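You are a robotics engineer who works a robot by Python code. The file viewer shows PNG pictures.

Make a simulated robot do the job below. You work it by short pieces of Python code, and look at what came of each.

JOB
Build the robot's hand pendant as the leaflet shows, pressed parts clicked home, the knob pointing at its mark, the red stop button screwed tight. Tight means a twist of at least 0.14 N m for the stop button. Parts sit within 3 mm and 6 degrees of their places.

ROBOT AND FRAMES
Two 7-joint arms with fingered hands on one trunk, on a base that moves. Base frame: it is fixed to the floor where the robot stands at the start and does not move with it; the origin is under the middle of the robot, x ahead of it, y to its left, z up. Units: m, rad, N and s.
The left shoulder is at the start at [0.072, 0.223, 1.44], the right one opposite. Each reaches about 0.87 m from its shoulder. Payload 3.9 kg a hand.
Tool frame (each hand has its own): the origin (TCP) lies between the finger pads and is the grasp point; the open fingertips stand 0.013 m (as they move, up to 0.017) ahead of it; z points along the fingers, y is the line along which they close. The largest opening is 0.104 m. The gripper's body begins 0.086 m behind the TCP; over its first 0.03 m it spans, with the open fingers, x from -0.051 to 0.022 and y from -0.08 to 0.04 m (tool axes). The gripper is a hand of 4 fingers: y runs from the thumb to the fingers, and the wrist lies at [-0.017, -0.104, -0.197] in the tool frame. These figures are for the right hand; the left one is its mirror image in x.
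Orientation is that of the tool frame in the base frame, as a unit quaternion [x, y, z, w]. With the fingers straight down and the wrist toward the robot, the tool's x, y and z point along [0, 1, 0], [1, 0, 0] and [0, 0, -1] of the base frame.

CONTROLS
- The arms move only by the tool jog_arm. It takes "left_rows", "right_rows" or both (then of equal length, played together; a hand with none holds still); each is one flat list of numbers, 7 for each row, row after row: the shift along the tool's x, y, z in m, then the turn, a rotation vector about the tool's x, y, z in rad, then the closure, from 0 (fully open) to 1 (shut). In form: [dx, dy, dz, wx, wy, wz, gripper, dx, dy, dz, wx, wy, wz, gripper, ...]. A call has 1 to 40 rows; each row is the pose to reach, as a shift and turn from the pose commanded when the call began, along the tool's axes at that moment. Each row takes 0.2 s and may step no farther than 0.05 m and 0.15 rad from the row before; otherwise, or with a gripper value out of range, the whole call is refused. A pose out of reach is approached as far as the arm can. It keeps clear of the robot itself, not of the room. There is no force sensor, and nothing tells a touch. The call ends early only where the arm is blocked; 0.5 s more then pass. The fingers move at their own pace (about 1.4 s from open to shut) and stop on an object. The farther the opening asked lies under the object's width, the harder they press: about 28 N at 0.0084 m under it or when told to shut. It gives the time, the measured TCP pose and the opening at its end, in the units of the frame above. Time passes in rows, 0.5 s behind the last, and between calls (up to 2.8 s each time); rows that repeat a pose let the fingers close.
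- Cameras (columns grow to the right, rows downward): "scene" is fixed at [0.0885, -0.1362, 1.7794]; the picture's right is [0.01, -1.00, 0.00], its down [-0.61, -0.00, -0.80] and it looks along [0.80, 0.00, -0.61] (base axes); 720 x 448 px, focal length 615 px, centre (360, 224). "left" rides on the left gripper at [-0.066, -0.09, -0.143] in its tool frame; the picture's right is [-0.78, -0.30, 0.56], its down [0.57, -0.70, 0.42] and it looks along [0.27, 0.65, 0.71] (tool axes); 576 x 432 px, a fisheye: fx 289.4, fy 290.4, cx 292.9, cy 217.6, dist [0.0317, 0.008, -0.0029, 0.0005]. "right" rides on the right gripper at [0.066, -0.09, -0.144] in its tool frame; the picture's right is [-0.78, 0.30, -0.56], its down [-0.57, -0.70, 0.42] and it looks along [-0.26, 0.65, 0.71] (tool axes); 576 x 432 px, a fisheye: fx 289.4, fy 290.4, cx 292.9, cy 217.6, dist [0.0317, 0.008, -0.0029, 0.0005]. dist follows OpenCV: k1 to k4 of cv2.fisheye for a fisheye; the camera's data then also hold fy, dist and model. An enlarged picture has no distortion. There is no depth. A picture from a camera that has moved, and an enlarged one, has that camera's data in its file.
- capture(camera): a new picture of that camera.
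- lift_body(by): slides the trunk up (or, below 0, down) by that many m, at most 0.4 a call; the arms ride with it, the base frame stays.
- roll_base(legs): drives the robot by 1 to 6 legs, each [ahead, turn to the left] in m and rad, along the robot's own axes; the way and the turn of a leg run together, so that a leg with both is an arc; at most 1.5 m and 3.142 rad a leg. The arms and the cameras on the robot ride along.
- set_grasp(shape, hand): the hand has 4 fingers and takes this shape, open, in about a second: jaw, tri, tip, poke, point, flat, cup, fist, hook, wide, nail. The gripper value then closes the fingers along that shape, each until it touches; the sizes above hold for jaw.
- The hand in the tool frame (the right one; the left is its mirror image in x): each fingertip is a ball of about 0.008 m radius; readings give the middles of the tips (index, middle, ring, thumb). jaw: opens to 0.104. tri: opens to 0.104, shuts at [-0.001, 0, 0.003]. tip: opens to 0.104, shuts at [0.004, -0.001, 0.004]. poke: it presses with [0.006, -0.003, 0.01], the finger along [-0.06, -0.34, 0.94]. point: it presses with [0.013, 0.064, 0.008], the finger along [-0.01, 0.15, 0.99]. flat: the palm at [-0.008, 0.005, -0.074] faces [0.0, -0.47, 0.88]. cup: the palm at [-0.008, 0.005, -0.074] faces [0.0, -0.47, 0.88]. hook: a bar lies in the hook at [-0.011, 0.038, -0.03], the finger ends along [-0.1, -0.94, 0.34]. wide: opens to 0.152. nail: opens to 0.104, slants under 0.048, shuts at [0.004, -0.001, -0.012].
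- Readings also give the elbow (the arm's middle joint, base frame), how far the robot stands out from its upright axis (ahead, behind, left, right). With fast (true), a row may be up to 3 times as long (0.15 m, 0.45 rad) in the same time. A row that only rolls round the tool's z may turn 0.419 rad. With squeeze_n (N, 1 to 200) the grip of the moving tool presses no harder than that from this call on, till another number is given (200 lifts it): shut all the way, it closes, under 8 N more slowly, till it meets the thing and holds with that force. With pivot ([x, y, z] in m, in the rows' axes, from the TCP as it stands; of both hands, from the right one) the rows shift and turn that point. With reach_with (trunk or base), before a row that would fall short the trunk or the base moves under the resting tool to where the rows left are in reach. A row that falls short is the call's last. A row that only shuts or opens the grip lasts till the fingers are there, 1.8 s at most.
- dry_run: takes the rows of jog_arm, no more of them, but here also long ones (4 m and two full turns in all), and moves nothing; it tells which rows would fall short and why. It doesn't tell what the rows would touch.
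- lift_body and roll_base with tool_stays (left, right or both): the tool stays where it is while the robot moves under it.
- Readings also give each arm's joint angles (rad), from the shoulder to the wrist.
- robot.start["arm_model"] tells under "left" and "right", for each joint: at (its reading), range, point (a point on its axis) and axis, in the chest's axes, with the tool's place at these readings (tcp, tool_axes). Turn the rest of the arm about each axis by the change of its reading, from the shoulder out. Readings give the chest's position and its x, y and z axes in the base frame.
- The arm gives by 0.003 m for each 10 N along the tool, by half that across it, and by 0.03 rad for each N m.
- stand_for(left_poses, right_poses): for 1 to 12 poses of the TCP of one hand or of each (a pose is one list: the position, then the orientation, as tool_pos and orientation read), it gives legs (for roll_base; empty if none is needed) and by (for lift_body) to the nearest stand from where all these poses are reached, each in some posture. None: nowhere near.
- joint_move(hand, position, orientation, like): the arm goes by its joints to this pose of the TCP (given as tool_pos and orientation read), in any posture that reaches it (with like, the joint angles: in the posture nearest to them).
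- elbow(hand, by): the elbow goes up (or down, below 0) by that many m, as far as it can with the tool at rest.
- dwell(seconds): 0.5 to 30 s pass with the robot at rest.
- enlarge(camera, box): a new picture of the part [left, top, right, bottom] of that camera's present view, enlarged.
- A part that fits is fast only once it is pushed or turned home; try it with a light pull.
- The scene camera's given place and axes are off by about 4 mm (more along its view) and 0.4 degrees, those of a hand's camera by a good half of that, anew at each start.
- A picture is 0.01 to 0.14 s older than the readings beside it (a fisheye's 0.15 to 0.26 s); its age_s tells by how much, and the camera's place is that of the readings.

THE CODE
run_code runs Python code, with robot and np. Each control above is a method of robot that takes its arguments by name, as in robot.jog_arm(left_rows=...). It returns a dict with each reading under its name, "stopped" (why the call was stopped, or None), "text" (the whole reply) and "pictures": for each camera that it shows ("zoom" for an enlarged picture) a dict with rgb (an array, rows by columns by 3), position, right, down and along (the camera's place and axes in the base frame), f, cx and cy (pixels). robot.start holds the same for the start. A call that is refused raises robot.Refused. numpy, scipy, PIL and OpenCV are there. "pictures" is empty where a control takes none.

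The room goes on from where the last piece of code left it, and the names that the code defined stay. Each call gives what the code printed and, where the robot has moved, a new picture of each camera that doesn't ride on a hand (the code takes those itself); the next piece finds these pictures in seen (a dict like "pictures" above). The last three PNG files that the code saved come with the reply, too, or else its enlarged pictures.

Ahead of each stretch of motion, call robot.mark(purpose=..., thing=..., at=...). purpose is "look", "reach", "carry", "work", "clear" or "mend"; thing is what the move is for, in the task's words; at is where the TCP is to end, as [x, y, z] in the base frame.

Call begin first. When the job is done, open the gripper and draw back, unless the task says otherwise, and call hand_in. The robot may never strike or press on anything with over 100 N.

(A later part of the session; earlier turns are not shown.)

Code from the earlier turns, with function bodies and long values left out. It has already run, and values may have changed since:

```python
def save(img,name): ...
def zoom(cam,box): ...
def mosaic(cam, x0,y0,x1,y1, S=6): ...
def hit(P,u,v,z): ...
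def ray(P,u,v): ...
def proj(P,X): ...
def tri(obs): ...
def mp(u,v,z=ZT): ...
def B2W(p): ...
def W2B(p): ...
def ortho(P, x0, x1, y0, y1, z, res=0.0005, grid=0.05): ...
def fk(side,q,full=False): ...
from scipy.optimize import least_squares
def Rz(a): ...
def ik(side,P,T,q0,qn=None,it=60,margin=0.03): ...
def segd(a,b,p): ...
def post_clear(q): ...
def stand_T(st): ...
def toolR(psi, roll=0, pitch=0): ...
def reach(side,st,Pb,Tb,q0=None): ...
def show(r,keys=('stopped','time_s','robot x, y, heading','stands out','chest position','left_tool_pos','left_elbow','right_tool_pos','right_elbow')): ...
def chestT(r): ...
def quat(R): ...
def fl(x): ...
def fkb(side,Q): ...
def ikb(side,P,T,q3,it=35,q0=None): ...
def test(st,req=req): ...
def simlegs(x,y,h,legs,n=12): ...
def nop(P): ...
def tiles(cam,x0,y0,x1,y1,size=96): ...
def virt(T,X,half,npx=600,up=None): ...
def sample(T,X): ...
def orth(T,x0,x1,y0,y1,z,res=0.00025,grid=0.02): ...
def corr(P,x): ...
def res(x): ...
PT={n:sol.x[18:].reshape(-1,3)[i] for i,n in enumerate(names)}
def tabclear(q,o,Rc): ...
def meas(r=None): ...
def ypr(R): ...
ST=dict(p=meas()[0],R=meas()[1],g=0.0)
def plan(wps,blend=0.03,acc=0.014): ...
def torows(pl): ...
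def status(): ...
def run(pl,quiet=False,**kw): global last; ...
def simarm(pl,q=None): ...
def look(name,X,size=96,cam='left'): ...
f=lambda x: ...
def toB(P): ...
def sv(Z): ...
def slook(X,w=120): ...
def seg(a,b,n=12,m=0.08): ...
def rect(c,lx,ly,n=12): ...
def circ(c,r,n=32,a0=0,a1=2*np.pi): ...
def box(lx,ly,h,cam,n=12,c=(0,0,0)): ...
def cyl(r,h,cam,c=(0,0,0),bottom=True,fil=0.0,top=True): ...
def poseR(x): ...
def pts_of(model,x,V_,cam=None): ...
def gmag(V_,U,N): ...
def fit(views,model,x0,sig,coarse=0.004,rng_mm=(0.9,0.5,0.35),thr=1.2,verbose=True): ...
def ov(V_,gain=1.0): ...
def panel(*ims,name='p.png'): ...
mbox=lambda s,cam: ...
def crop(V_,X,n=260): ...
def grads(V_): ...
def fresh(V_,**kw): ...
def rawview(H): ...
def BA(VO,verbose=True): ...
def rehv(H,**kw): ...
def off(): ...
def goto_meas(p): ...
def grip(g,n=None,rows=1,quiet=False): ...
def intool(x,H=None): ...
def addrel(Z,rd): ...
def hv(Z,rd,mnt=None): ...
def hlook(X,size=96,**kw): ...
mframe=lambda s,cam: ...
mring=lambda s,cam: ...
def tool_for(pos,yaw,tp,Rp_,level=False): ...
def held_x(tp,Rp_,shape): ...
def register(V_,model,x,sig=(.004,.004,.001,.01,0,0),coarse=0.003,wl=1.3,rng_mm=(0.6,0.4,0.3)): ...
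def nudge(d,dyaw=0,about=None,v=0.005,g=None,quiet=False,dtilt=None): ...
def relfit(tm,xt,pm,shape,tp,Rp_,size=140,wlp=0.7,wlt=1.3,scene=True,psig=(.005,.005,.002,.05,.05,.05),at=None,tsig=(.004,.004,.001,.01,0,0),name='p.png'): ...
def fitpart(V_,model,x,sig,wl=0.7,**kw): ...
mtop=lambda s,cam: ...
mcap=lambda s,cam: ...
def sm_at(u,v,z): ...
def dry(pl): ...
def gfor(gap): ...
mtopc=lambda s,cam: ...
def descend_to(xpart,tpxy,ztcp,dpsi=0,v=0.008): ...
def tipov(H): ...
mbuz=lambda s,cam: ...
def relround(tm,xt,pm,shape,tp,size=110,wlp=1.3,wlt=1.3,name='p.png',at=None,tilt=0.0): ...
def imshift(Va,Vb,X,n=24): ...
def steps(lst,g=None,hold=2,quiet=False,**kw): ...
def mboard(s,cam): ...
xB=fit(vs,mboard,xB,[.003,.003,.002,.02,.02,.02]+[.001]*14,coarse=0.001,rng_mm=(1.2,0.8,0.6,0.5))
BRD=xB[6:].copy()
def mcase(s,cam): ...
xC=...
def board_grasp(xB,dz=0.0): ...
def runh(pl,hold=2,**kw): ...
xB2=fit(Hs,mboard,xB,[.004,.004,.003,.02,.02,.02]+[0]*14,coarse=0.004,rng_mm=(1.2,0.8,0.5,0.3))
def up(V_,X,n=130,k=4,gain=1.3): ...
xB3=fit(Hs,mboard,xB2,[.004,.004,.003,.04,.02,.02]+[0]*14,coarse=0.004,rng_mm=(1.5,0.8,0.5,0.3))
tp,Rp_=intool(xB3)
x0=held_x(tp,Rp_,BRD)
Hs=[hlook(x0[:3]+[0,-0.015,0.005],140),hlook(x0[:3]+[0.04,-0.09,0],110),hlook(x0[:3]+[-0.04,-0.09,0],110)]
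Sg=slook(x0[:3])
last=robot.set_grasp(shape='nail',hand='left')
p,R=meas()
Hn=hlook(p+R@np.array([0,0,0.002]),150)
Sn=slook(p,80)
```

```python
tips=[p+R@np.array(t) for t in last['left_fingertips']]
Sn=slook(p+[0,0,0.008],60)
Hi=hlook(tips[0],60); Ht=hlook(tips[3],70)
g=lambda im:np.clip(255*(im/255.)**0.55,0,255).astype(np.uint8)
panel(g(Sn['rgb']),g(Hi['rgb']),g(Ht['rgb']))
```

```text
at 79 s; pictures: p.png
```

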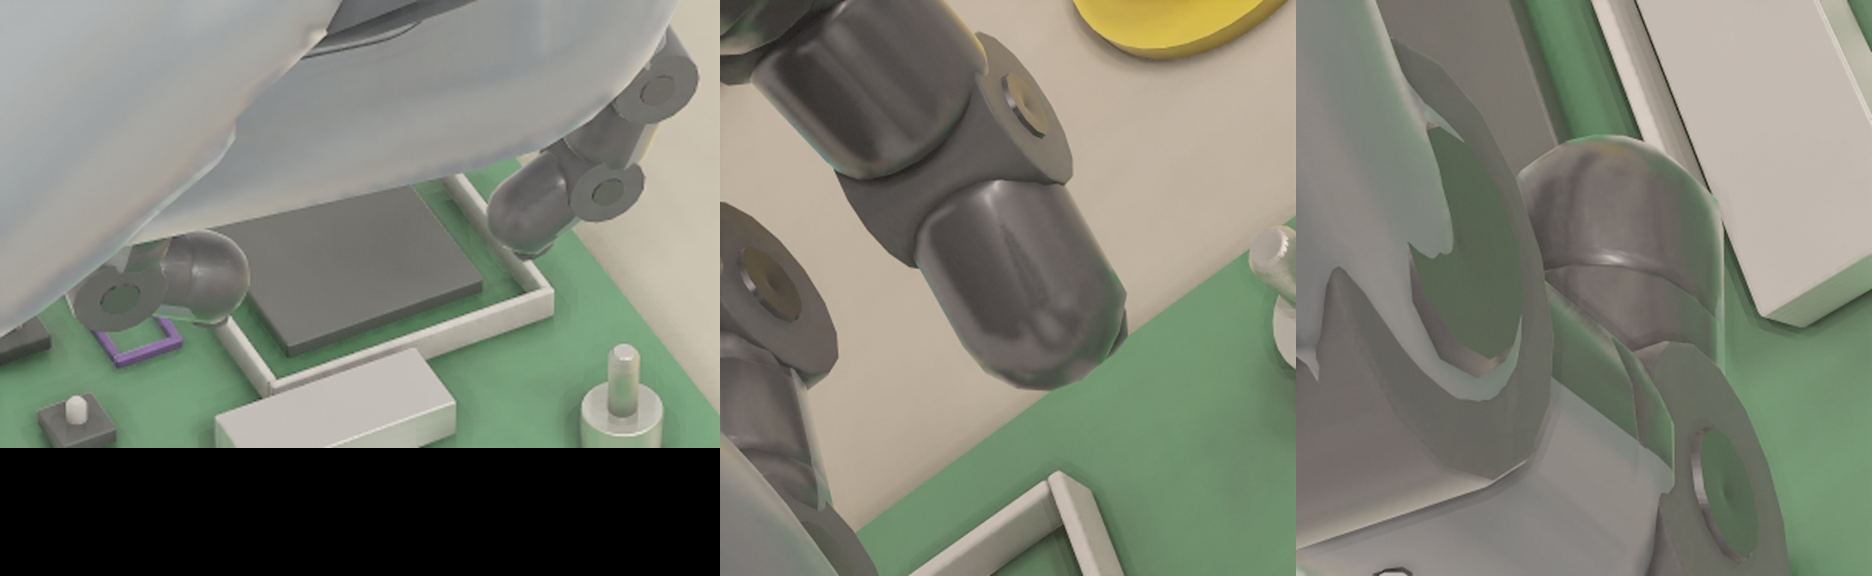

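```python
Hs=[hlook(xB[:3]+[0,-0.015,0.005],130),hlook(xB[:3]+[0.04,-0.09,0],110),hlook(xB[:3]+[-0.04,-0.09,0],110)]
xB4=fit(Hs,mboard,xB3,[.004,.004,.003,.04,.02,.02]+[0]*14,coarse=0.004,rng_mm=(1.5,0.8,0.5,0.3))
def nail_pose(xB,loc,psi,mid):
    Rb=poseR(xB); Rt=Rb@toolR(psi); return xB[:3]+Rb@np.array(loc)-Rt@np.array(mid),Rt
pt,Rt=nail_pose(xB4,[0,-0.0125,0.002],9.2,[-0.005,-0.0015,0])
pm,Rm=meas(); t=ST['p']+(pt-pm); Rn=Rt@Rm.T@ST['R']; print(pt)
runh(plan([(t+[0,0,0.022],Rn,0.5,0.015),(t,Rn,0.5,0.005)]),hold=1)
p,R=meas(); Hn=hlook(p+R@np.array([0,0,-0.005]),150); Sn=slook(p,80)
panel(tipov(Hn),g(Sn['rgb']))
```

```text
fit [ 124.91 -254.77  827.71] deg [-0.48  2.7   0.08] shape [141.46 231.16  61.75 105.73   3.02  23.93  54.71  62.57 114.4    7.11 -15.11  43.79  18.01   9.05] ['79/304 0.09mm', '30/304 0.07mm', '32/304 0.08mm']
[ 0.1255 -0.2622  0.8294]
t 80.8 stop None | meas [ 125.  -260.8  829.2] [ 8.8  2.7 -0.3] | cmd [ 124.3 -260.9  829.1] [ 9.   2.8 -0.5] | gap 0.052 | elbow [-0.23  -0.211  1.257] chest z 1.4382 
  q [-0.841, 0.48, -0.333, 1.702, -0.862, -0.389, 1.45] tips [[-10.2, 32.8, -9.0], [11.3, -3.1, -45.7], [30.0, -7.1, -54.8], [-0.2, -33.0, -11.0]]
at 81 s; pictures: scene, p.png
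```

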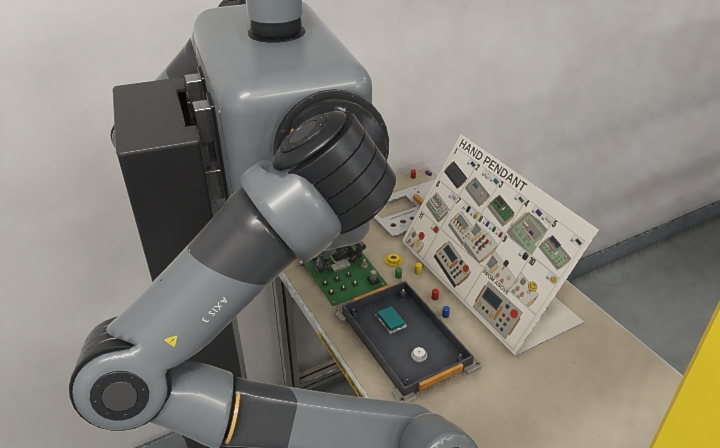

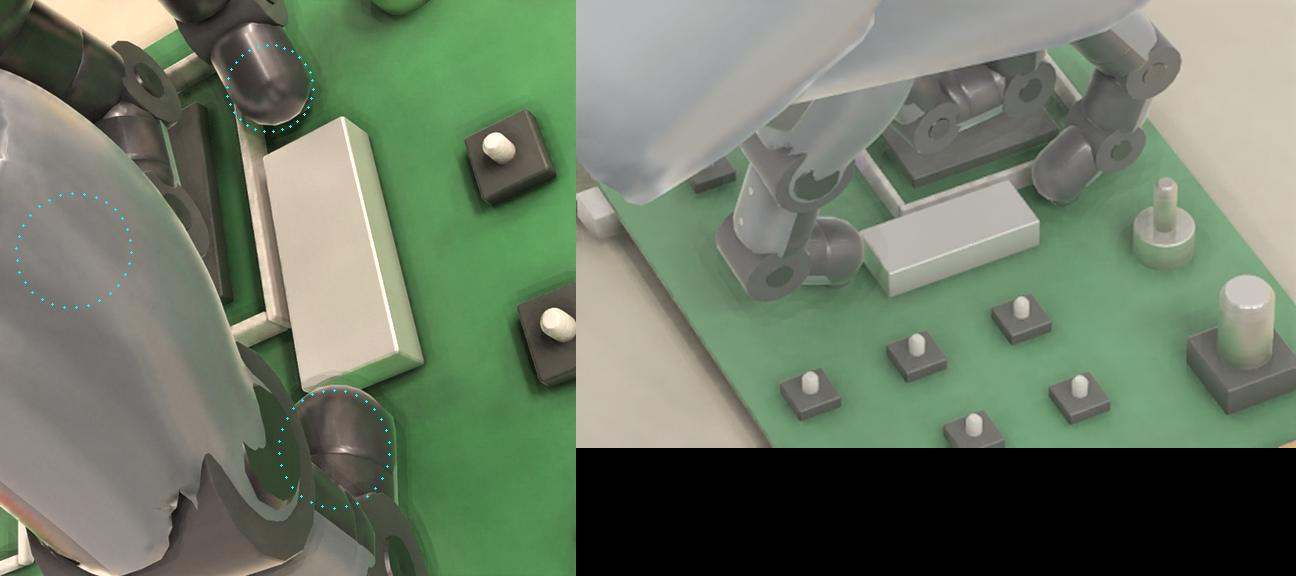

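```python
steps([[0,0,-2],[0,0,-4]],hold=2)
p,R=meas(); Hn=hlook(p+R@np.array([0,0,-0.005]),150); Sn=slook(p,80)
panel(tipov(Hn),g(Sn['rgb']))
```

```text
t 81.7 stop None | meas [ 127.3 -260.1  827.2] [ 8.7  2.7 -0.7] | cmd [ 124.3 -260.9  825.1] [ 9.   2.8 -0.5] | gap 0.0516 | elbow [-0.23  -0.213  1.255] chest z 1.4382 
  q [-0.833, 0.473, -0.332, 1.684, -0.88, -0.382, 1.466] tips [[-10.4, 32.1, -9.3], [11.3, -3.1, -45.7], [30.0, -7.1, -54.8], [-0.2, -33.0, -11.0]]
at 82 s; pictures: scene, p.png
```

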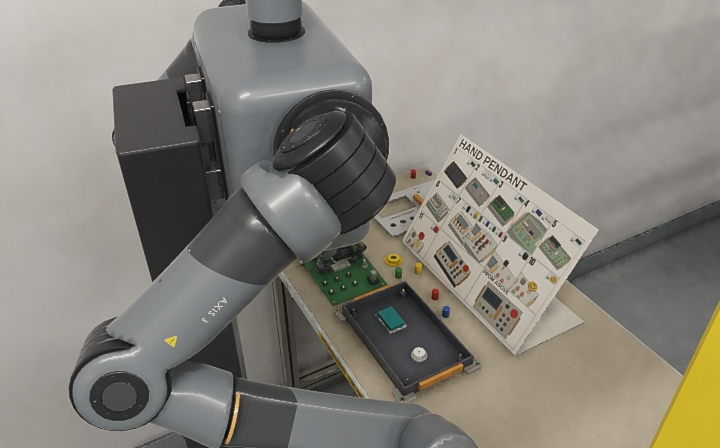

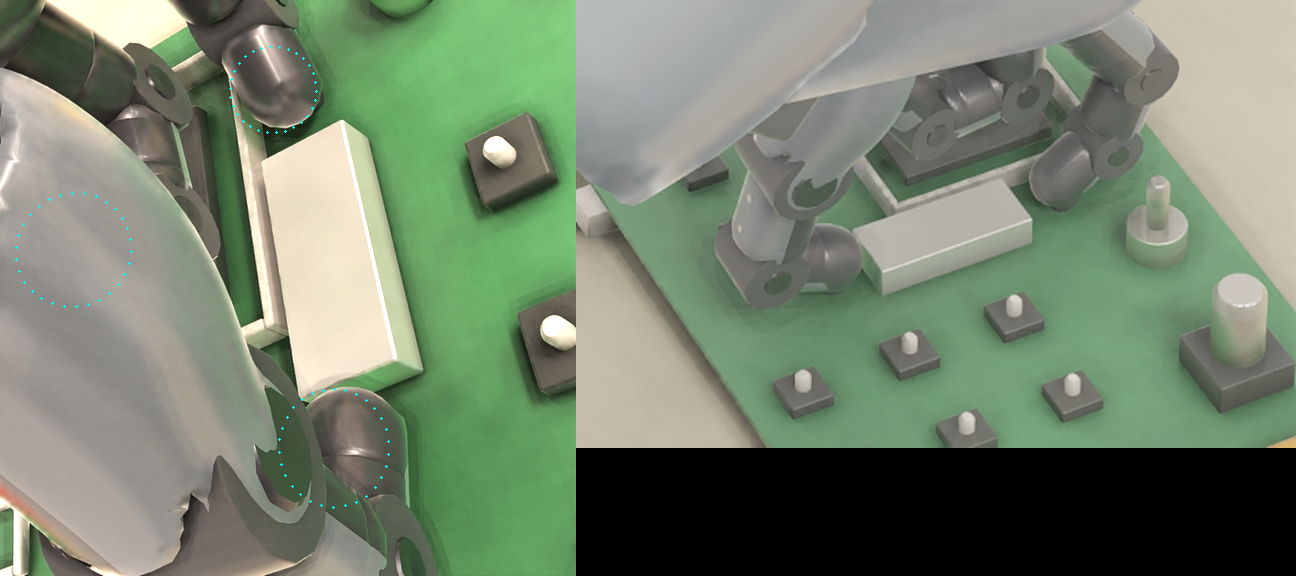

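```python
ST_=steps([[0.5,0,1.0]],hold=0,quiet=True)
grip(1.0,8,rows=2)
p,R=meas(); Hn=hlook(p+R@np.array([0,0,-0.005]),150); Sn=slook(p,80)
panel(tipov(Hn),g(Sn['rgb']))
```

```text
t 83.9 stop None | meas [ 126.9 -260.1  827.2] [ 8.8  2.8 -0.5] | cmd [ 124.8 -260.9  826.1] [ 9.   2.8 -0.5] | gap 0.0393 | elbow [-0.228 -0.211  1.254] chest z 1.4382 
  q [-0.833, 0.478, -0.337, 1.688, -0.867, -0.389, 1.461] tips [[-9.4, 26.0, -11.9], [11.2, -3.0, -54.4], [30.0, -7.2, -61.3], [-0.4, -27.6, -13.4]]
at 84 s; pictures: scene, p.png
```

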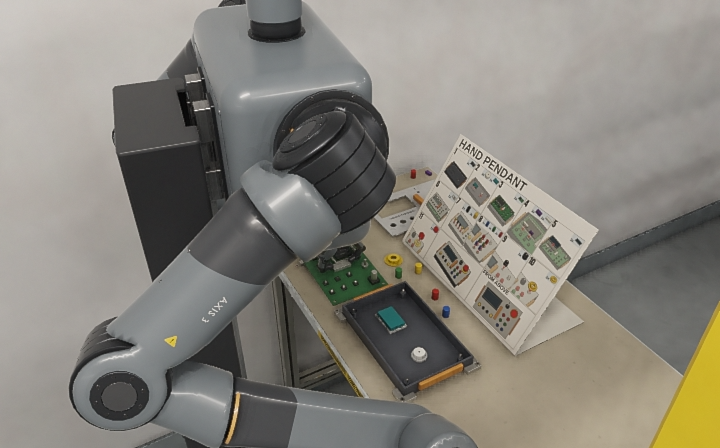

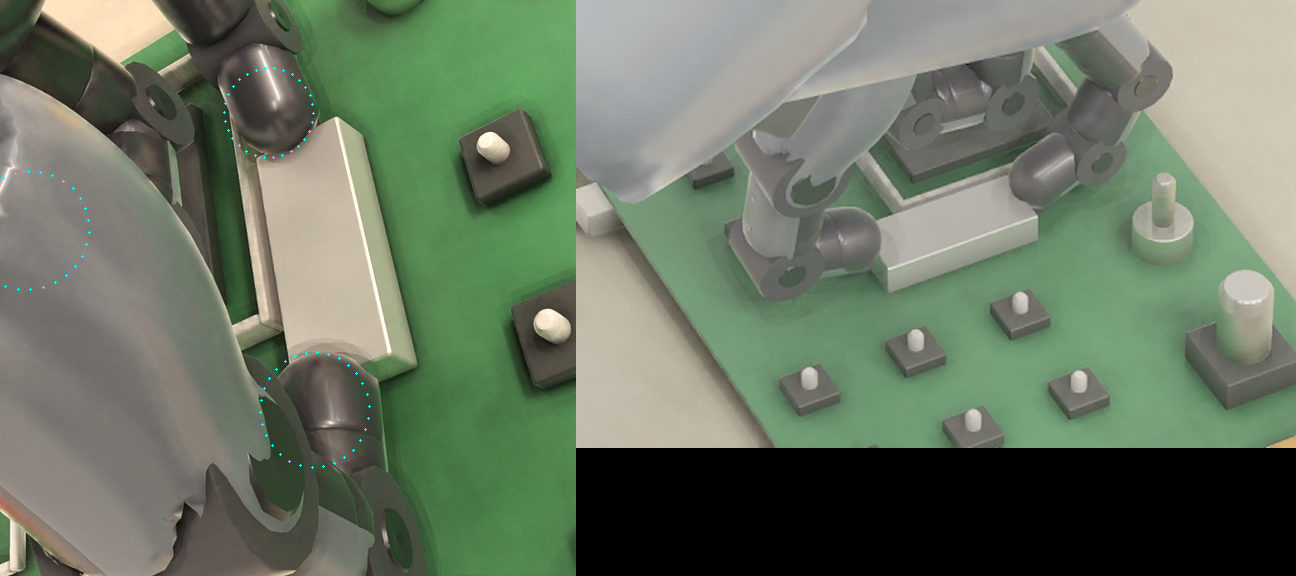

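```python
steps([[0,0,z] for z in (2,4,7,11)],hold=3)
p,R=meas(); Hn=hlook(p+R@np.array([0,0,-0.005]),150); Sn=slook(p,120)
panel(tipov(Hn),g(Sn['rgb']))
```

```text
t 85.5 stop None | meas [ 124.8 -261.9  836.6] [ 8.9  2.7 -0.5] | cmd [ 124.8 -260.9  837.1] [ 9.   2.8 -0.5] | gap 0.0371 | elbow [-0.229 -0.207  1.259] chest z 1.4382 
  q [-0.853, 0.503, -0.344, 1.735, -0.84, -0.412, 1.443] tips [[-10.0, 25.5, -11.1], [11.1, -2.0, -56.9], [29.7, -3.8, -62.6], [-0.4, -27.6, -13.4]]
at 85 s; pictures: scene, p.png
```

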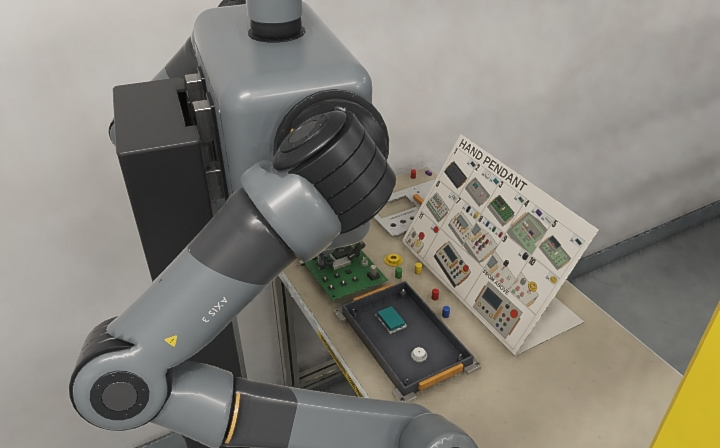

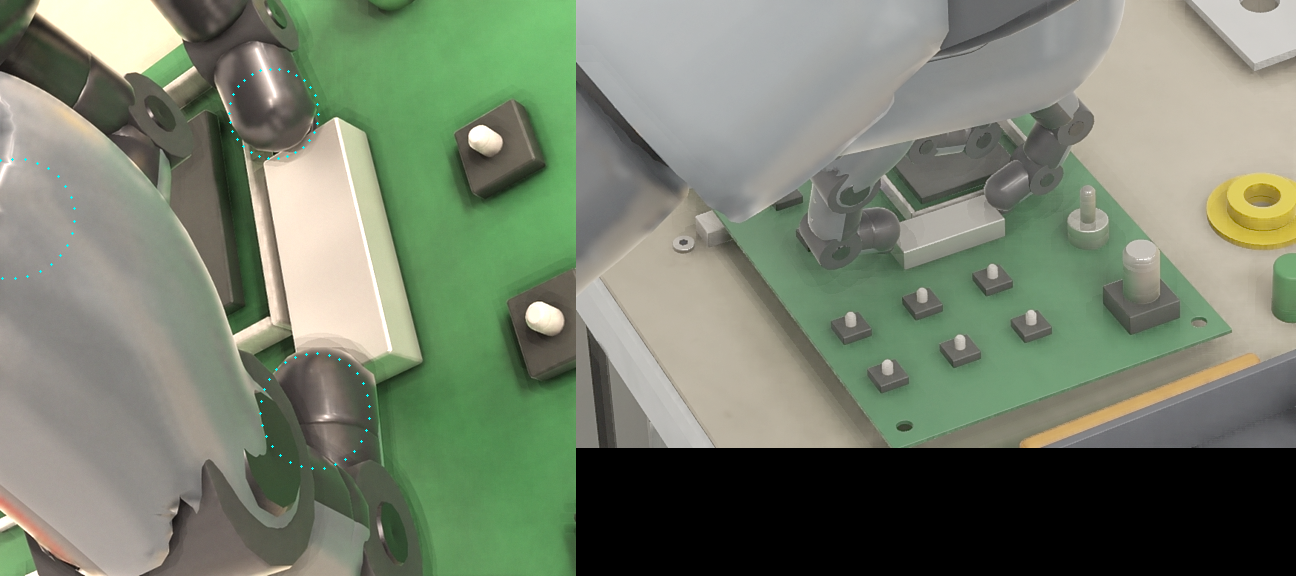

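```python
Sn=slook([0.125,-0.28,0.838],120)
x0=xB4.copy(); x0[2]=0.835; x0[4]=np.radians(-6)
best=None
for tl in (-3,-4.5,-6,-7.5):
    x0[4]=np.radians(tl); x0[2]=0.8286+0.048*np.radians(2.74-tl)
    Q=fresh(Sn); xx=fit([Q],mboard,x0,[.004,.004,.001,.04,.03,.02]+[0]*14,coarse=0.004,rng_mm=(2,1.2,0.8,0.5))
    sc_=Q['ov'][-1][1].sum()
    if best is None or sc_>best[0]: best=(sc_,xx,Q)
panel(best[2])
```

```text
fit [ 123.09 -255.52  835.18] deg [-0.45 -2.61  0.74] shape [141.46 231.16  61.75 105.73   3.02  23.93  54.71  62.57 114.4    7.11 -15.11  43.79  18.01   9.05] ['144/304 0.25mm']
fit [ 122.83 -257.88  835.82] deg [-1.13 -3.81  0.92] shape [141.46 231.16  61.75 105.73   3.02  23.93  54.71  62.57 114.4    7.11 -15.11  43.79  18.01   9.05] ['124/304 0.25mm']
fit [ 122.1  -258.91  837.24] deg [-1.93 -5.24  1.13] shape [141.46 231.16  61.75 105.73   3.02  23.93  54.71  62.57 114.4    7.11 -15.11  43.79  18.01   9.05] ['118/304 0.27mm']
fit [ 122.83 -257.19  835.77] deg [-2.94 -7.01  0.71] shape [141.46 231.16  61.75 105.73   3.02  23.93  54.71  62.57 114.4    7.11 -15.11  43.79  18.01   9.05] ['106/304 0.26mm']
at 85 s; pictures: p.png
```

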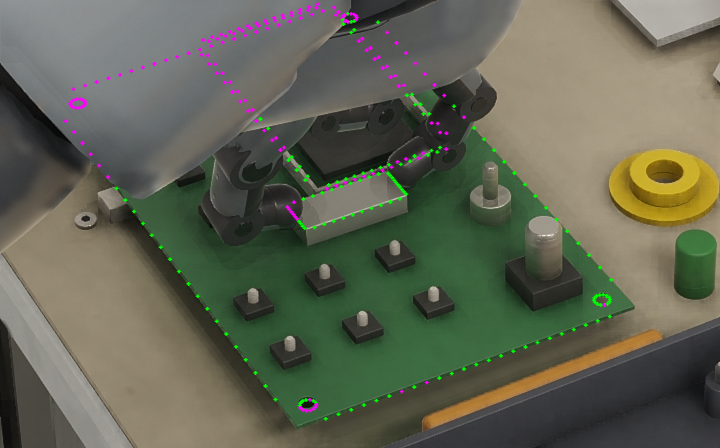

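```python
def board_views(x):
    R=poseR(x); return [hlook(x[:3]+R@np.array(l),s) for l,s in (([0,-0.015,0.005],140),([0.045,-0.095,0],110),([-0.045,-0.095,0],110))]
x0=best[1].copy(); x0[:3]+=[0.001,0,-0.001]
Hs=board_views(x0)
def fit_board(Hs,x0,tilts=(0,)):
    best=None
    for tl in tilts:
        Q=[fresh(h) for h in Hs]; x1=x0.copy(); x1[4]+=np.radians(tl)
        xx=fit(Q,mboard,x1,[.004,.004,.003,.04,.04,.03]+[0]*14,coarse=0.004,rng_mm=(3,2,1.2,0.8,0.5,0.3),verbose=False)
        sc_=sum(q['ov'][-1][1].sum() for q in Q)
        if best is None or sc_>best[0]: best=(sc_,xx,Q)
    print('board',best[0],(best[1][:3]*1000).round(2),np.degrees(best[1][3:6]).round(2)); return best[1],best[2]
xB5,Q=fit_board(Hs,x0,(1.5,0,-1.5,-3)); panel(*Q)
print('top at the rail',(xB5[:3]+poseR(xB5)@[0,0.049,0])[2],(xB4[:3]+poseR(xB4)@[0,0.049,0])[2])
```

```text
board 110 [ 125.32 -255.14  832.87] [-0.09 -3.75  0.08]
top at the rail 0.8296697423629259 0.8300174010257355
at 85 s; pictures: p.png
```

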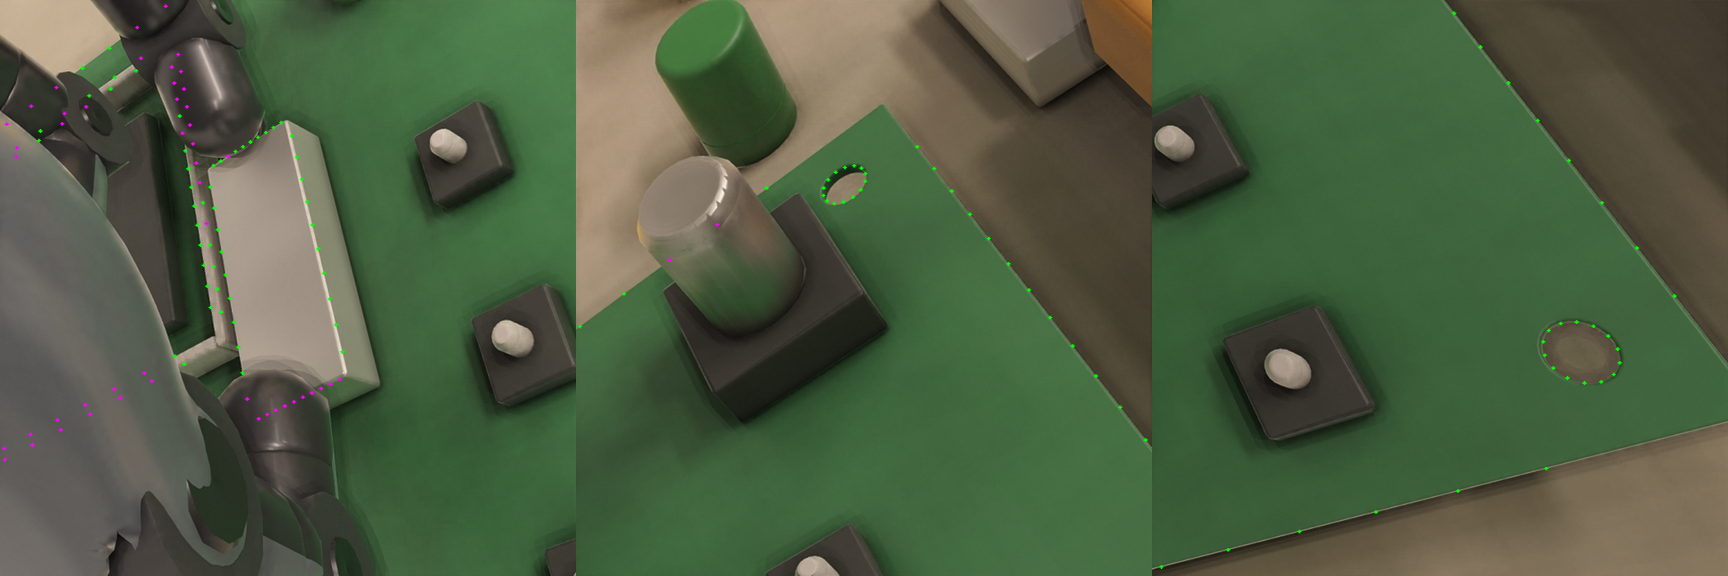

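```python
robot.mark(purpose='mend',thing='green circuit board (set down, grip anew at its stud)',at=fl(B2W([0.171,-0.346,0.846])))
steps([[0,0,z] for z in (-2,-4.5,-7.5)],hold=1,quiet=True)
grip(0.5,quiet=True)
STUD=np.array([0.0457,-0.0900,0.0])
Rb=poseR(xB4); sp=xB4[:3]+Rb@STUD; print(sp,W2B(PT['stud']))
Rt=Rb@toolR(-63)
p=ST['p']
pl=plan([(p+[0,0,0.022],ST['R'],0.5,0.012),(p+[0.01,-0.02,0.05],Rb@toolR(-5),0.5,0.03),(sp+[0,0,0.062],Rt,0.5,0.04)]); print(dry(pl)); run(pl)
last=robot.set_grasp(shape='tri',hand='left'); ST['g']=0.0
runh(plan([(sp+[0,0,0.048],Rt,gfor(0.030),0.005)]),hold=4,squeeze_n=28)
Hs=board_views(xB4); xB6,Q=fit_board(Hs,xB4); panel(*Q)
```

```text
[ 0.1699 -0.345   0.8234] [ 0.1697 -0.3477  0.8541]
every row is in reach
t 91.3 stop None | meas [ 170.3 -344.2  885.4] [-63.5   1.2   2.4] | cmd [ 169.9 -345.   885.4] [-63.5   1.2   2.4] | gap 0.052 | elbow [ 0.    -0.075  1.349] chest z 1.438 
  q [-0.098, 1.347, -1.147, 1.885, -0.419, -0.04, 1.002] tips [[-10.3, 31.8, -8.9], [10.2, -2.5, -45.6], [29.9, -6.9, -54.1], [-0.6, -34.5, -9.5]]
t 94.2 stop None | meas [ 170.2 -345.4  870.9] [-63.3   1.    2.3] | cmd [ 169.9 -345.   871.4] [-63.5   1.2   2.4] | gap 0.0283 | elbow [ 0.001 -0.08   1.338] chest z 1.4379 
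  q [-0.103, 1.299, -1.143, 1.833, -0.422, -0.028, 0.984] tips [[-9.2, 22.6, 4.3], [10.2, 21.9, 4.2], [30.2, -8.0, -54.2], [0.0, -21.7, 1.3]]
board 127 [ 125.28 -253.22  827.26] [-0.77  2.47  0.15]
at 94 s; pictures: scene, p.png
```

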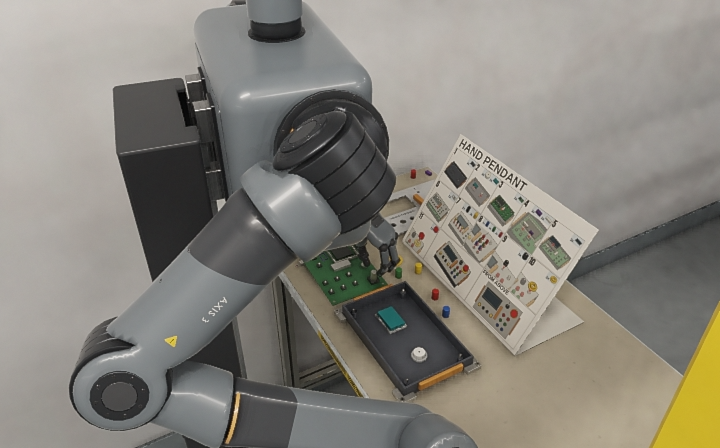

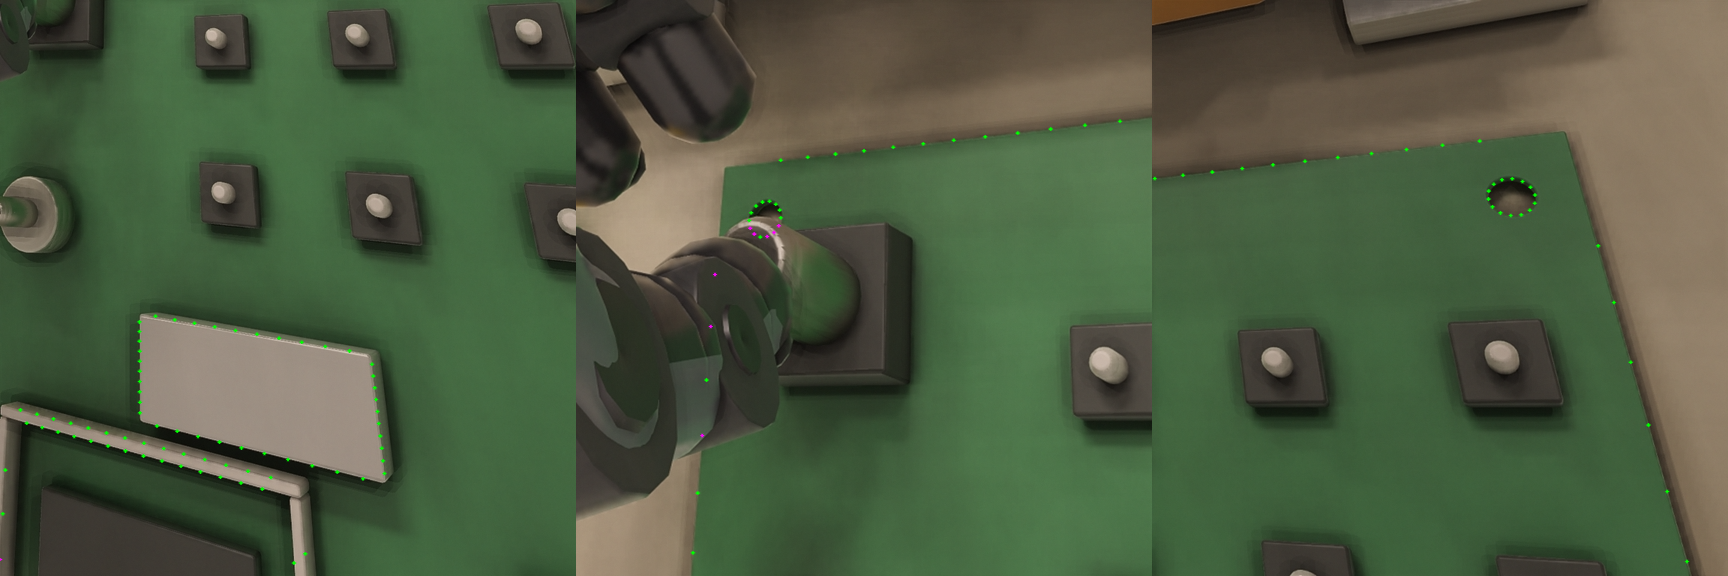

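```python
Rb=poseR(xB6); Rt=Rb@toolR(-63)
pt=xB6[:3]+Rb@(STUD+[0,0,0.0225])-Rt@np.array([0.0012,-0.0015,0])
pm,Rm=meas(); t=ST['p']+(pt-pm); Rn=Rt@Rm.T@ST['R']
run(plan([(t+Rb@[0,0,0.017],Rn,ST['g'],0.01),(t,Rn,ST['g'],0.007)]))
grip(1.0,28,rows=2)
robot.mark(purpose='carry',thing='green circuit board onto the pins in the case',at=fl(B2W([0.184,-0.617,0.864])))
tp,Rp_=intool(xB6)
steps([[0,0,z] for z in (1.5,4,8,13,18,21)],hold=2)
x0=held_x(tp,Rp_,BRD); Hs=board_views(x0); xB7,Q=fit_board(Hs,x0,(0,-2,-4,-6,-8)); panel(*Q)
```

```text
t 95.5 stop None | meas [ 168.1 -347.1  846.3] [-63.8   1.1   2.3] | cmd [ 169.  -346.2  846.2] [-63.9   1.2   2.4] | gap 0.0292 | elbow [-0.008 -0.086  1.313] chest z 1.4379 
  q [-0.108, 1.216, -1.138, 1.735, -0.428, 0.0, 0.948] tips [[-9.4, 23.3, 4.7], [10.2, 21.9, 4.2], [30.2, -8.0, -54.2], [-0.2, -23.4, 2.6]]
t 97.2 stop None | meas [ 168.2 -346.8  846.1] [-63.8   1.1   2.3] | cmd [ 169.  -346.2  846.2] [-63.9   1.2   2.4] | gap 0.006 | elbow [-0.008 -0.086  1.313] chest z 1.4379 
  q [-0.108, 1.216, -1.138, 1.735, -0.429, 0.002, 0.946] tips [[-7.3, 5.8, 3.4], [11.5, 8.7, 4.3], [29.5, -7.0, -57.1], [0.6, -11.5, 1.7]]
t 99.3 stop None | meas [ 169.8 -345.9  866.7] [-64.    1.2   2.4] | cmd [ 169.  -346.2  867.2] [-63.9   1.2   2.4] | gap 0.0039 | elbow [-0.003 -0.08   1.332] chest z 1.4379 
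  q [-0.094, 1.286, -1.152, 1.817, -0.419, -0.024, 0.97] tips [[-6.5, 5.2, 2.5], [10.7, 10.2, 4.1], [29.7, -4.2, -65.9], [-0.7, -11.0, 2.0]]
board 60 [ 122.43 -257.87  843.33] [-0.13 -2.46  6.22]
at 99 s; pictures: scene, p.png
```

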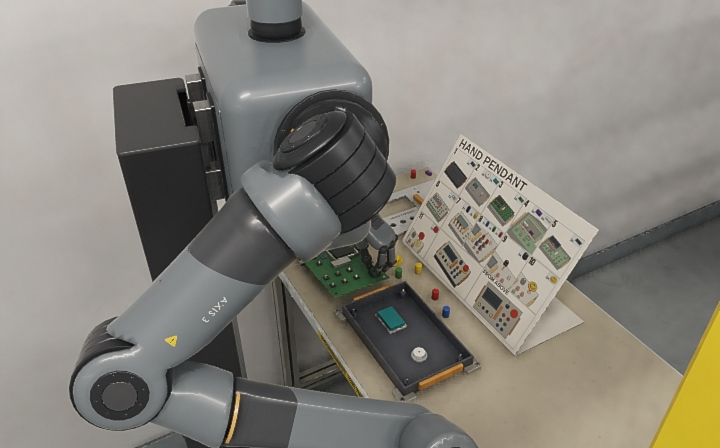

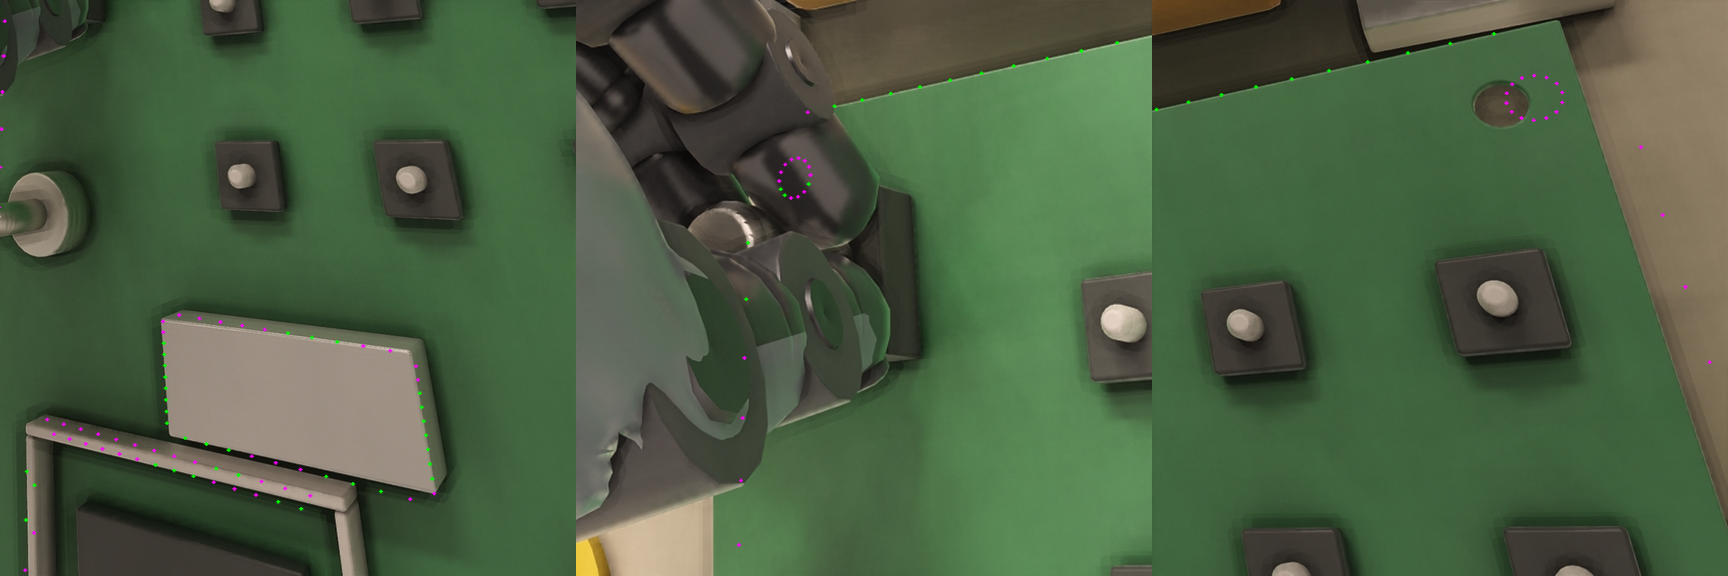

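```python
BL=dict(xL=(3.7,-47.8,9),xR=(3.7,-79.6,9),yL=(-26.1,-47.8,9),yR=(-26.1,-79.6,9),zL=(-56,-47.8,9),zR=(-56,-79.6,9),s1=(-44,98.8,9),s2=(-44,69.2,9),s3=(-44,39.6,9),s4=(-44,10,9),
 hNR=(-61.75,-105.73,0),hFR=(61.75,-105.73,0),hNL=(-61.75,105.73,0),hFL=(61.75,105.73,0),cNR=(-70.7,-115.6,0),cNL=(-70.7,115.6,0),cFR=(70.7,-115.6,0),cFL=(70.7,115.6,0),
 gFR=(21.9,-24.1,9),gFL=(21.9,-6.1,9),gNR=(-21.9,-24.1,9),gNL=(-21.9,-6.1,9),dFR=(55.2,-2.5,7.1),dNR=(-7.4,-2.5,7.1),dFL=(55.2,111.9,7.1),dNL=(-7.4,111.9,7.1),stud=(45.7,-90,29.5),shaft=(49.9,-39.9,23.5))
def pnp(obs,L,x0):
    f=lambda z:np.concatenate([(proj(V_,z[:3]+poseR(z)@np.array(L[n])/1000)-uv) for V_,o_ in obs for n,uv in o_.items()])
    s=least_squares(f,x0[:6],loss='soft_l1',x_scale=[.001]*3+[.01]*3); print('pnp',(s.x[:3]*1000).round(1),np.degrees(s.x[3:]).round(2),np.abs(s.fun).max().round(1)); return np.r_[s.x,x0[6:]]
x1=pnp([(Hs[0],dict(xL=(240,177),yL=(411,179),gFR=(163,319),gFL=(170,435),gNR=(412,351),gNL=(436,492),dFR=(27,428),dNR=(351,499))),(Hs[2],dict(hNR=(349,104),cNR=(407,20),yR=(93,326),zR=(344,298))),(Hs[1],dict(xR=(548,323)))],BL,x0)
xB7,Q=fit_board(Hs,x1)
for n in('cNL','cFL','cNR','cFR'): print(n,(xB7[:3]+poseR(xB7)@np.array(BL[n])/1000).round(4))
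for l in([-0.07,0.049,0],[0.045,0.049,0]): print('rail',(xB7[:3]+poseR(xB7)@l).round(4))
panel(Q[0],slook([0.13,-0.28,0.84]))
```

```text
pnp [ 123.1 -257.6  839.7] [ 1.51 -3.34  3.9 ] 5.0
board 112 [ 123.78 -257.76  838.79] [ 1.23 -5.03  3.03]
cNL [ 0.0505 -0.144   0.8324]
cFL [ 0.1916 -0.1413  0.8249]
cNR [ 0.0559 -0.3742  0.8526]
cFR [ 0.1971 -0.3715  0.8452]
rail [ 0.0527 -0.2103  0.8382]
rail [ 0.1676 -0.2081  0.8321]
at 99 s; pictures: p.png
```

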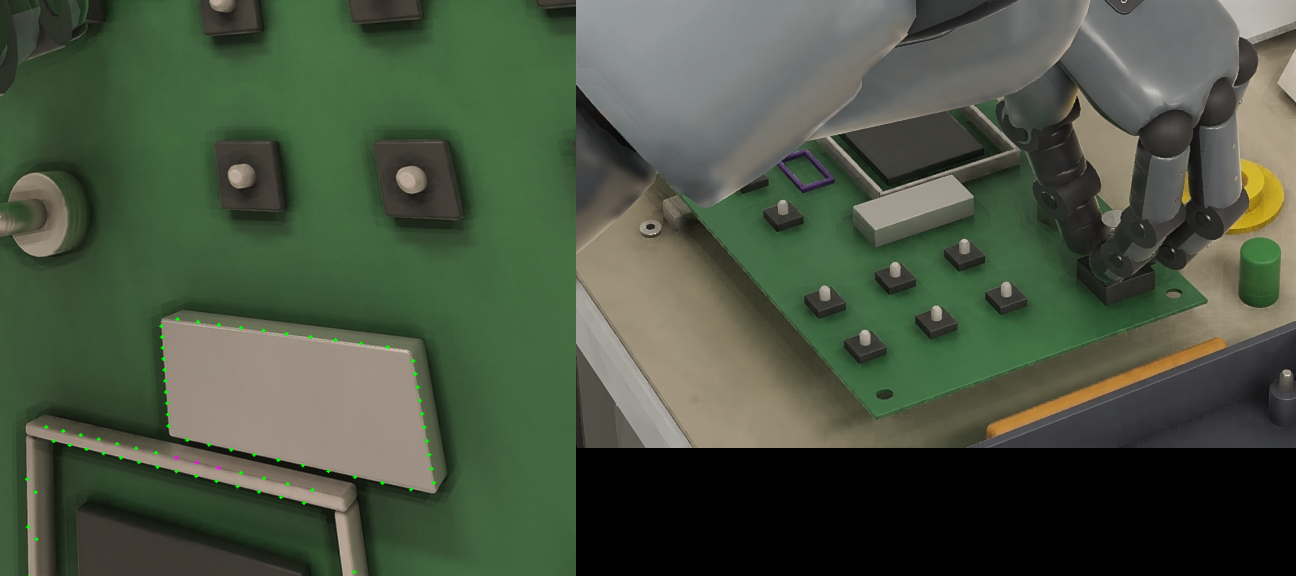

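```python
tp,Rp_=intool(xB7)
steps([[0,0,z] for z in (2,5,10,15)],hold=3)
x0=held_x(tp,Rp_,BRD); Hs=board_views(x0); xB8,Q=fit_board(Hs,x0,(0,-1.5,-3,-4.5))
for n in('cNL','cFL','cNR','cFR'): print(n,(xB8[:3]+poseR(xB8)@np.array(BL[n])/1000).round(4))
panel(Q[0],Q[2],slook([0.13,-0.28,0.85]))
```

```text
t 100.9 stop None | meas [ 171.3 -347.5  881.3] [-64.    1.2   2.4] | cmd [ 169.  -346.2  882.2] [-63.9   1.2   2.4] | gap 0.0038 | elbow [-0.    -0.078  1.349] chest z 1.4379 
  q [-0.087, 1.337, -1.159, 1.874, -0.41, -0.04, 0.986] tips [[-6.5, 5.2, 2.5], [10.7, 10.2, 4.1], [29.7, -4.2, -65.9], [-1.0, -12.1, 1.7]]
board 115 [ 124.13 -258.66  852.99] [ 1.25 -5.3   3.2 ]
cNL [ 0.0507 -0.1449  0.8462]
cFL [ 0.1919 -0.1422  0.8384]
cNR [ 0.0564 -0.3751  0.8676]
cFR [ 0.1975 -0.3724  0.8597]
at 101 s; pictures: scene, p.png
```

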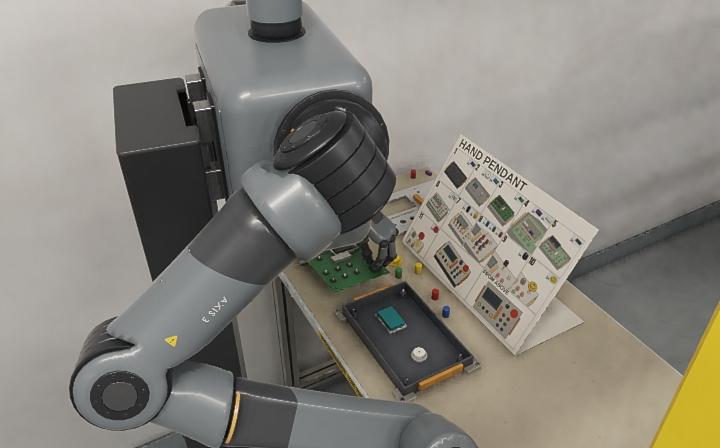

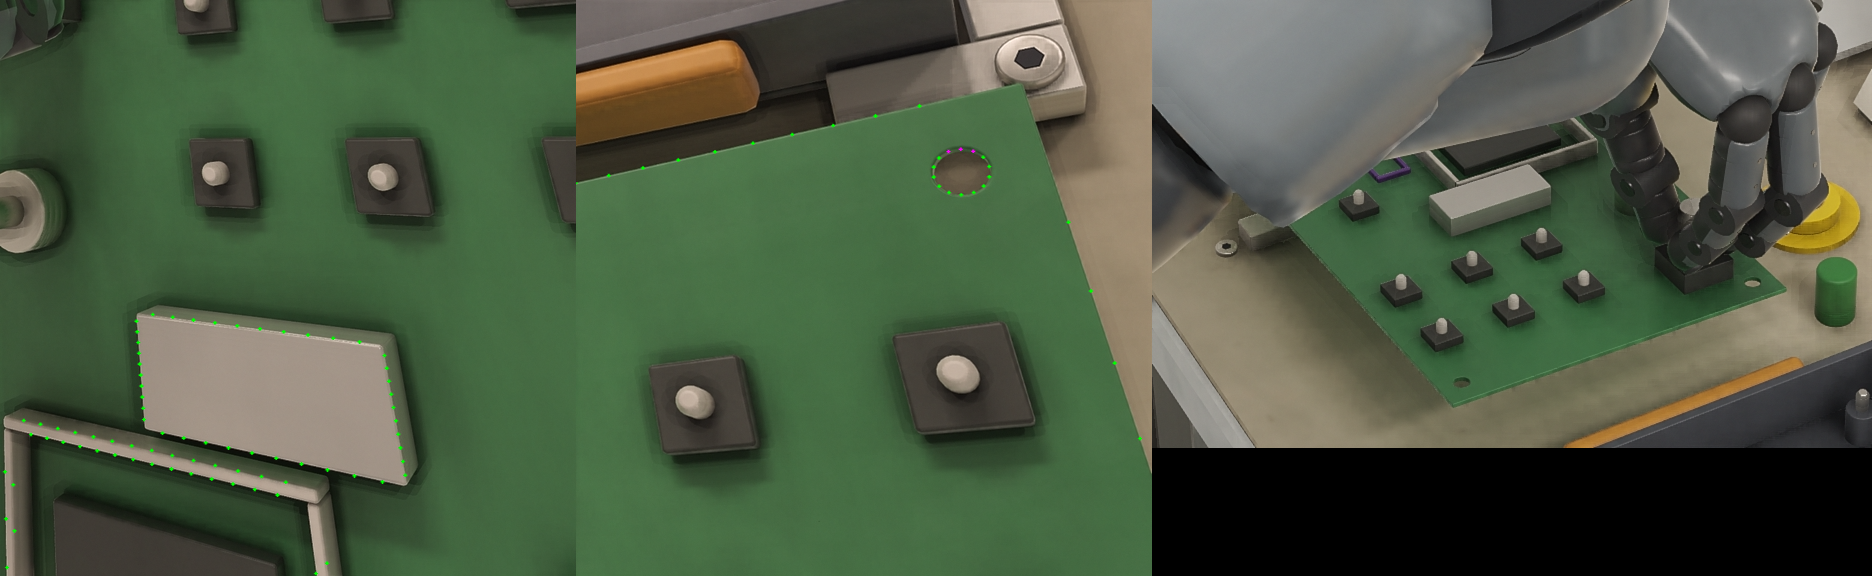

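```python
def case_views():
    return [slook(xC[:3]+[0.0,0.075,-0.004]),slook(xC[:3]+[0.0,-0.075,-0.004])]
def fit_case(vs,x0=None,sig=(.002,.002,0,.01,0,0),coarse=0.0015):
    for v in vs: v['wl']=3
    return fit(vs,mcase,xC if x0 is None else x0,list(sig)+[0]*7,coarse=coarse,rng_mm=(0.8,0.6,0.5))
cv_=case_views(); xC1=fit_case(cv_)
tp,Rp_=intool(xB8)
pt,Rt=tool_for([xC1[0]+0.000,xC1[1]-0.001,0.867],xC1[3],tp,Rp_,level=True); print(pt,ypr(Rt))
p=ST['p']
pl=plan([(np.r_[p[:2],pt[2]+0.012],Rt,1,0.012),(pt+[0,0,0.012],Rt,1,0.03),(pt,Rt,1,0.008)],blend=0.012,acc=0.008)
sm=simarm(pl); print(len(pl),sm[-1],max(s[1] for s in sm)); d=dry(pl); print(d)
for p_,R_,g_ in pl[:8]:
    cs=[p_+R_@(tp+Rp_@np.array(BL[n])/1000) for n in('cNL','cFL','cNR','cFR')]; print(np.round(cs[3],3),round(min(c[2] for c in cs),3))
if d.startswith('every'): runh(pl)
x0=held_x(tp,Rp_,BRD); Hs=board_views(x0); xB9,Q=fit_board(Hs,x0,(0,-1,-2))
cv2_=case_views()
panel(*Q,name='p1.png'); panel(*cv2_,name='p2.png')
```

```text
fit [ 138.71 -526.57  851.18] deg [0.16 0.   0.  ] shape [158.94 248.52   3.7   61.75 105.7   -3.92   1.59] ['124/232 0.15mm', '122/232 0.12mm']
[ 0.1828 -0.6196  0.8894] [-64.7471   6.3076   5.8767]
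16 (array([ 0.4569,  0.6691, -1.5736,  1.8437, -0.0316, -0.8208,  0.8047]), np.float64(7.885738379902332e-10), array([ 0.1159, -0.2232,  1.2221])) 1.0122362332311038e-07
every row is in reach
[ 0.195 -0.371  0.865] 0.85
[ 0.196 -0.37   0.871] 0.862
[ 0.196 -0.371  0.877] 0.874
[ 0.196 -0.38   0.879] 0.879
[ 0.198 -0.401  0.879] 0.879
[ 0.199 -0.429  0.879] 0.879
[ 0.2   -0.459  0.879] 0.879
[ 0.202 -0.488  0.879] 0.879
t 104.5 stop None | meas [ 182.7 -619.9  889.8] [-64.6   6.1   6.1] | cmd [ 182.8 -619.6  889.4] [-64.7   6.3   5.9] | gap 0.0038 | elbow [ 0.117 -0.223  1.224] chest z 1.438 
  q [0.464, 0.674, -1.581, 1.845, -0.028, -0.82, 0.813] tips [[-7.1, 4.0, 1.9], [10.7, 10.2, 4.1], [29.7, -4.2, -65.9], [-0.3, -11.2, 2.3]]
board 116 [ 138.83 -528.42  866.09] [-0.02 -1.31  1.74]
at 105 s; pictures: scene, p1.png, p2.png
```

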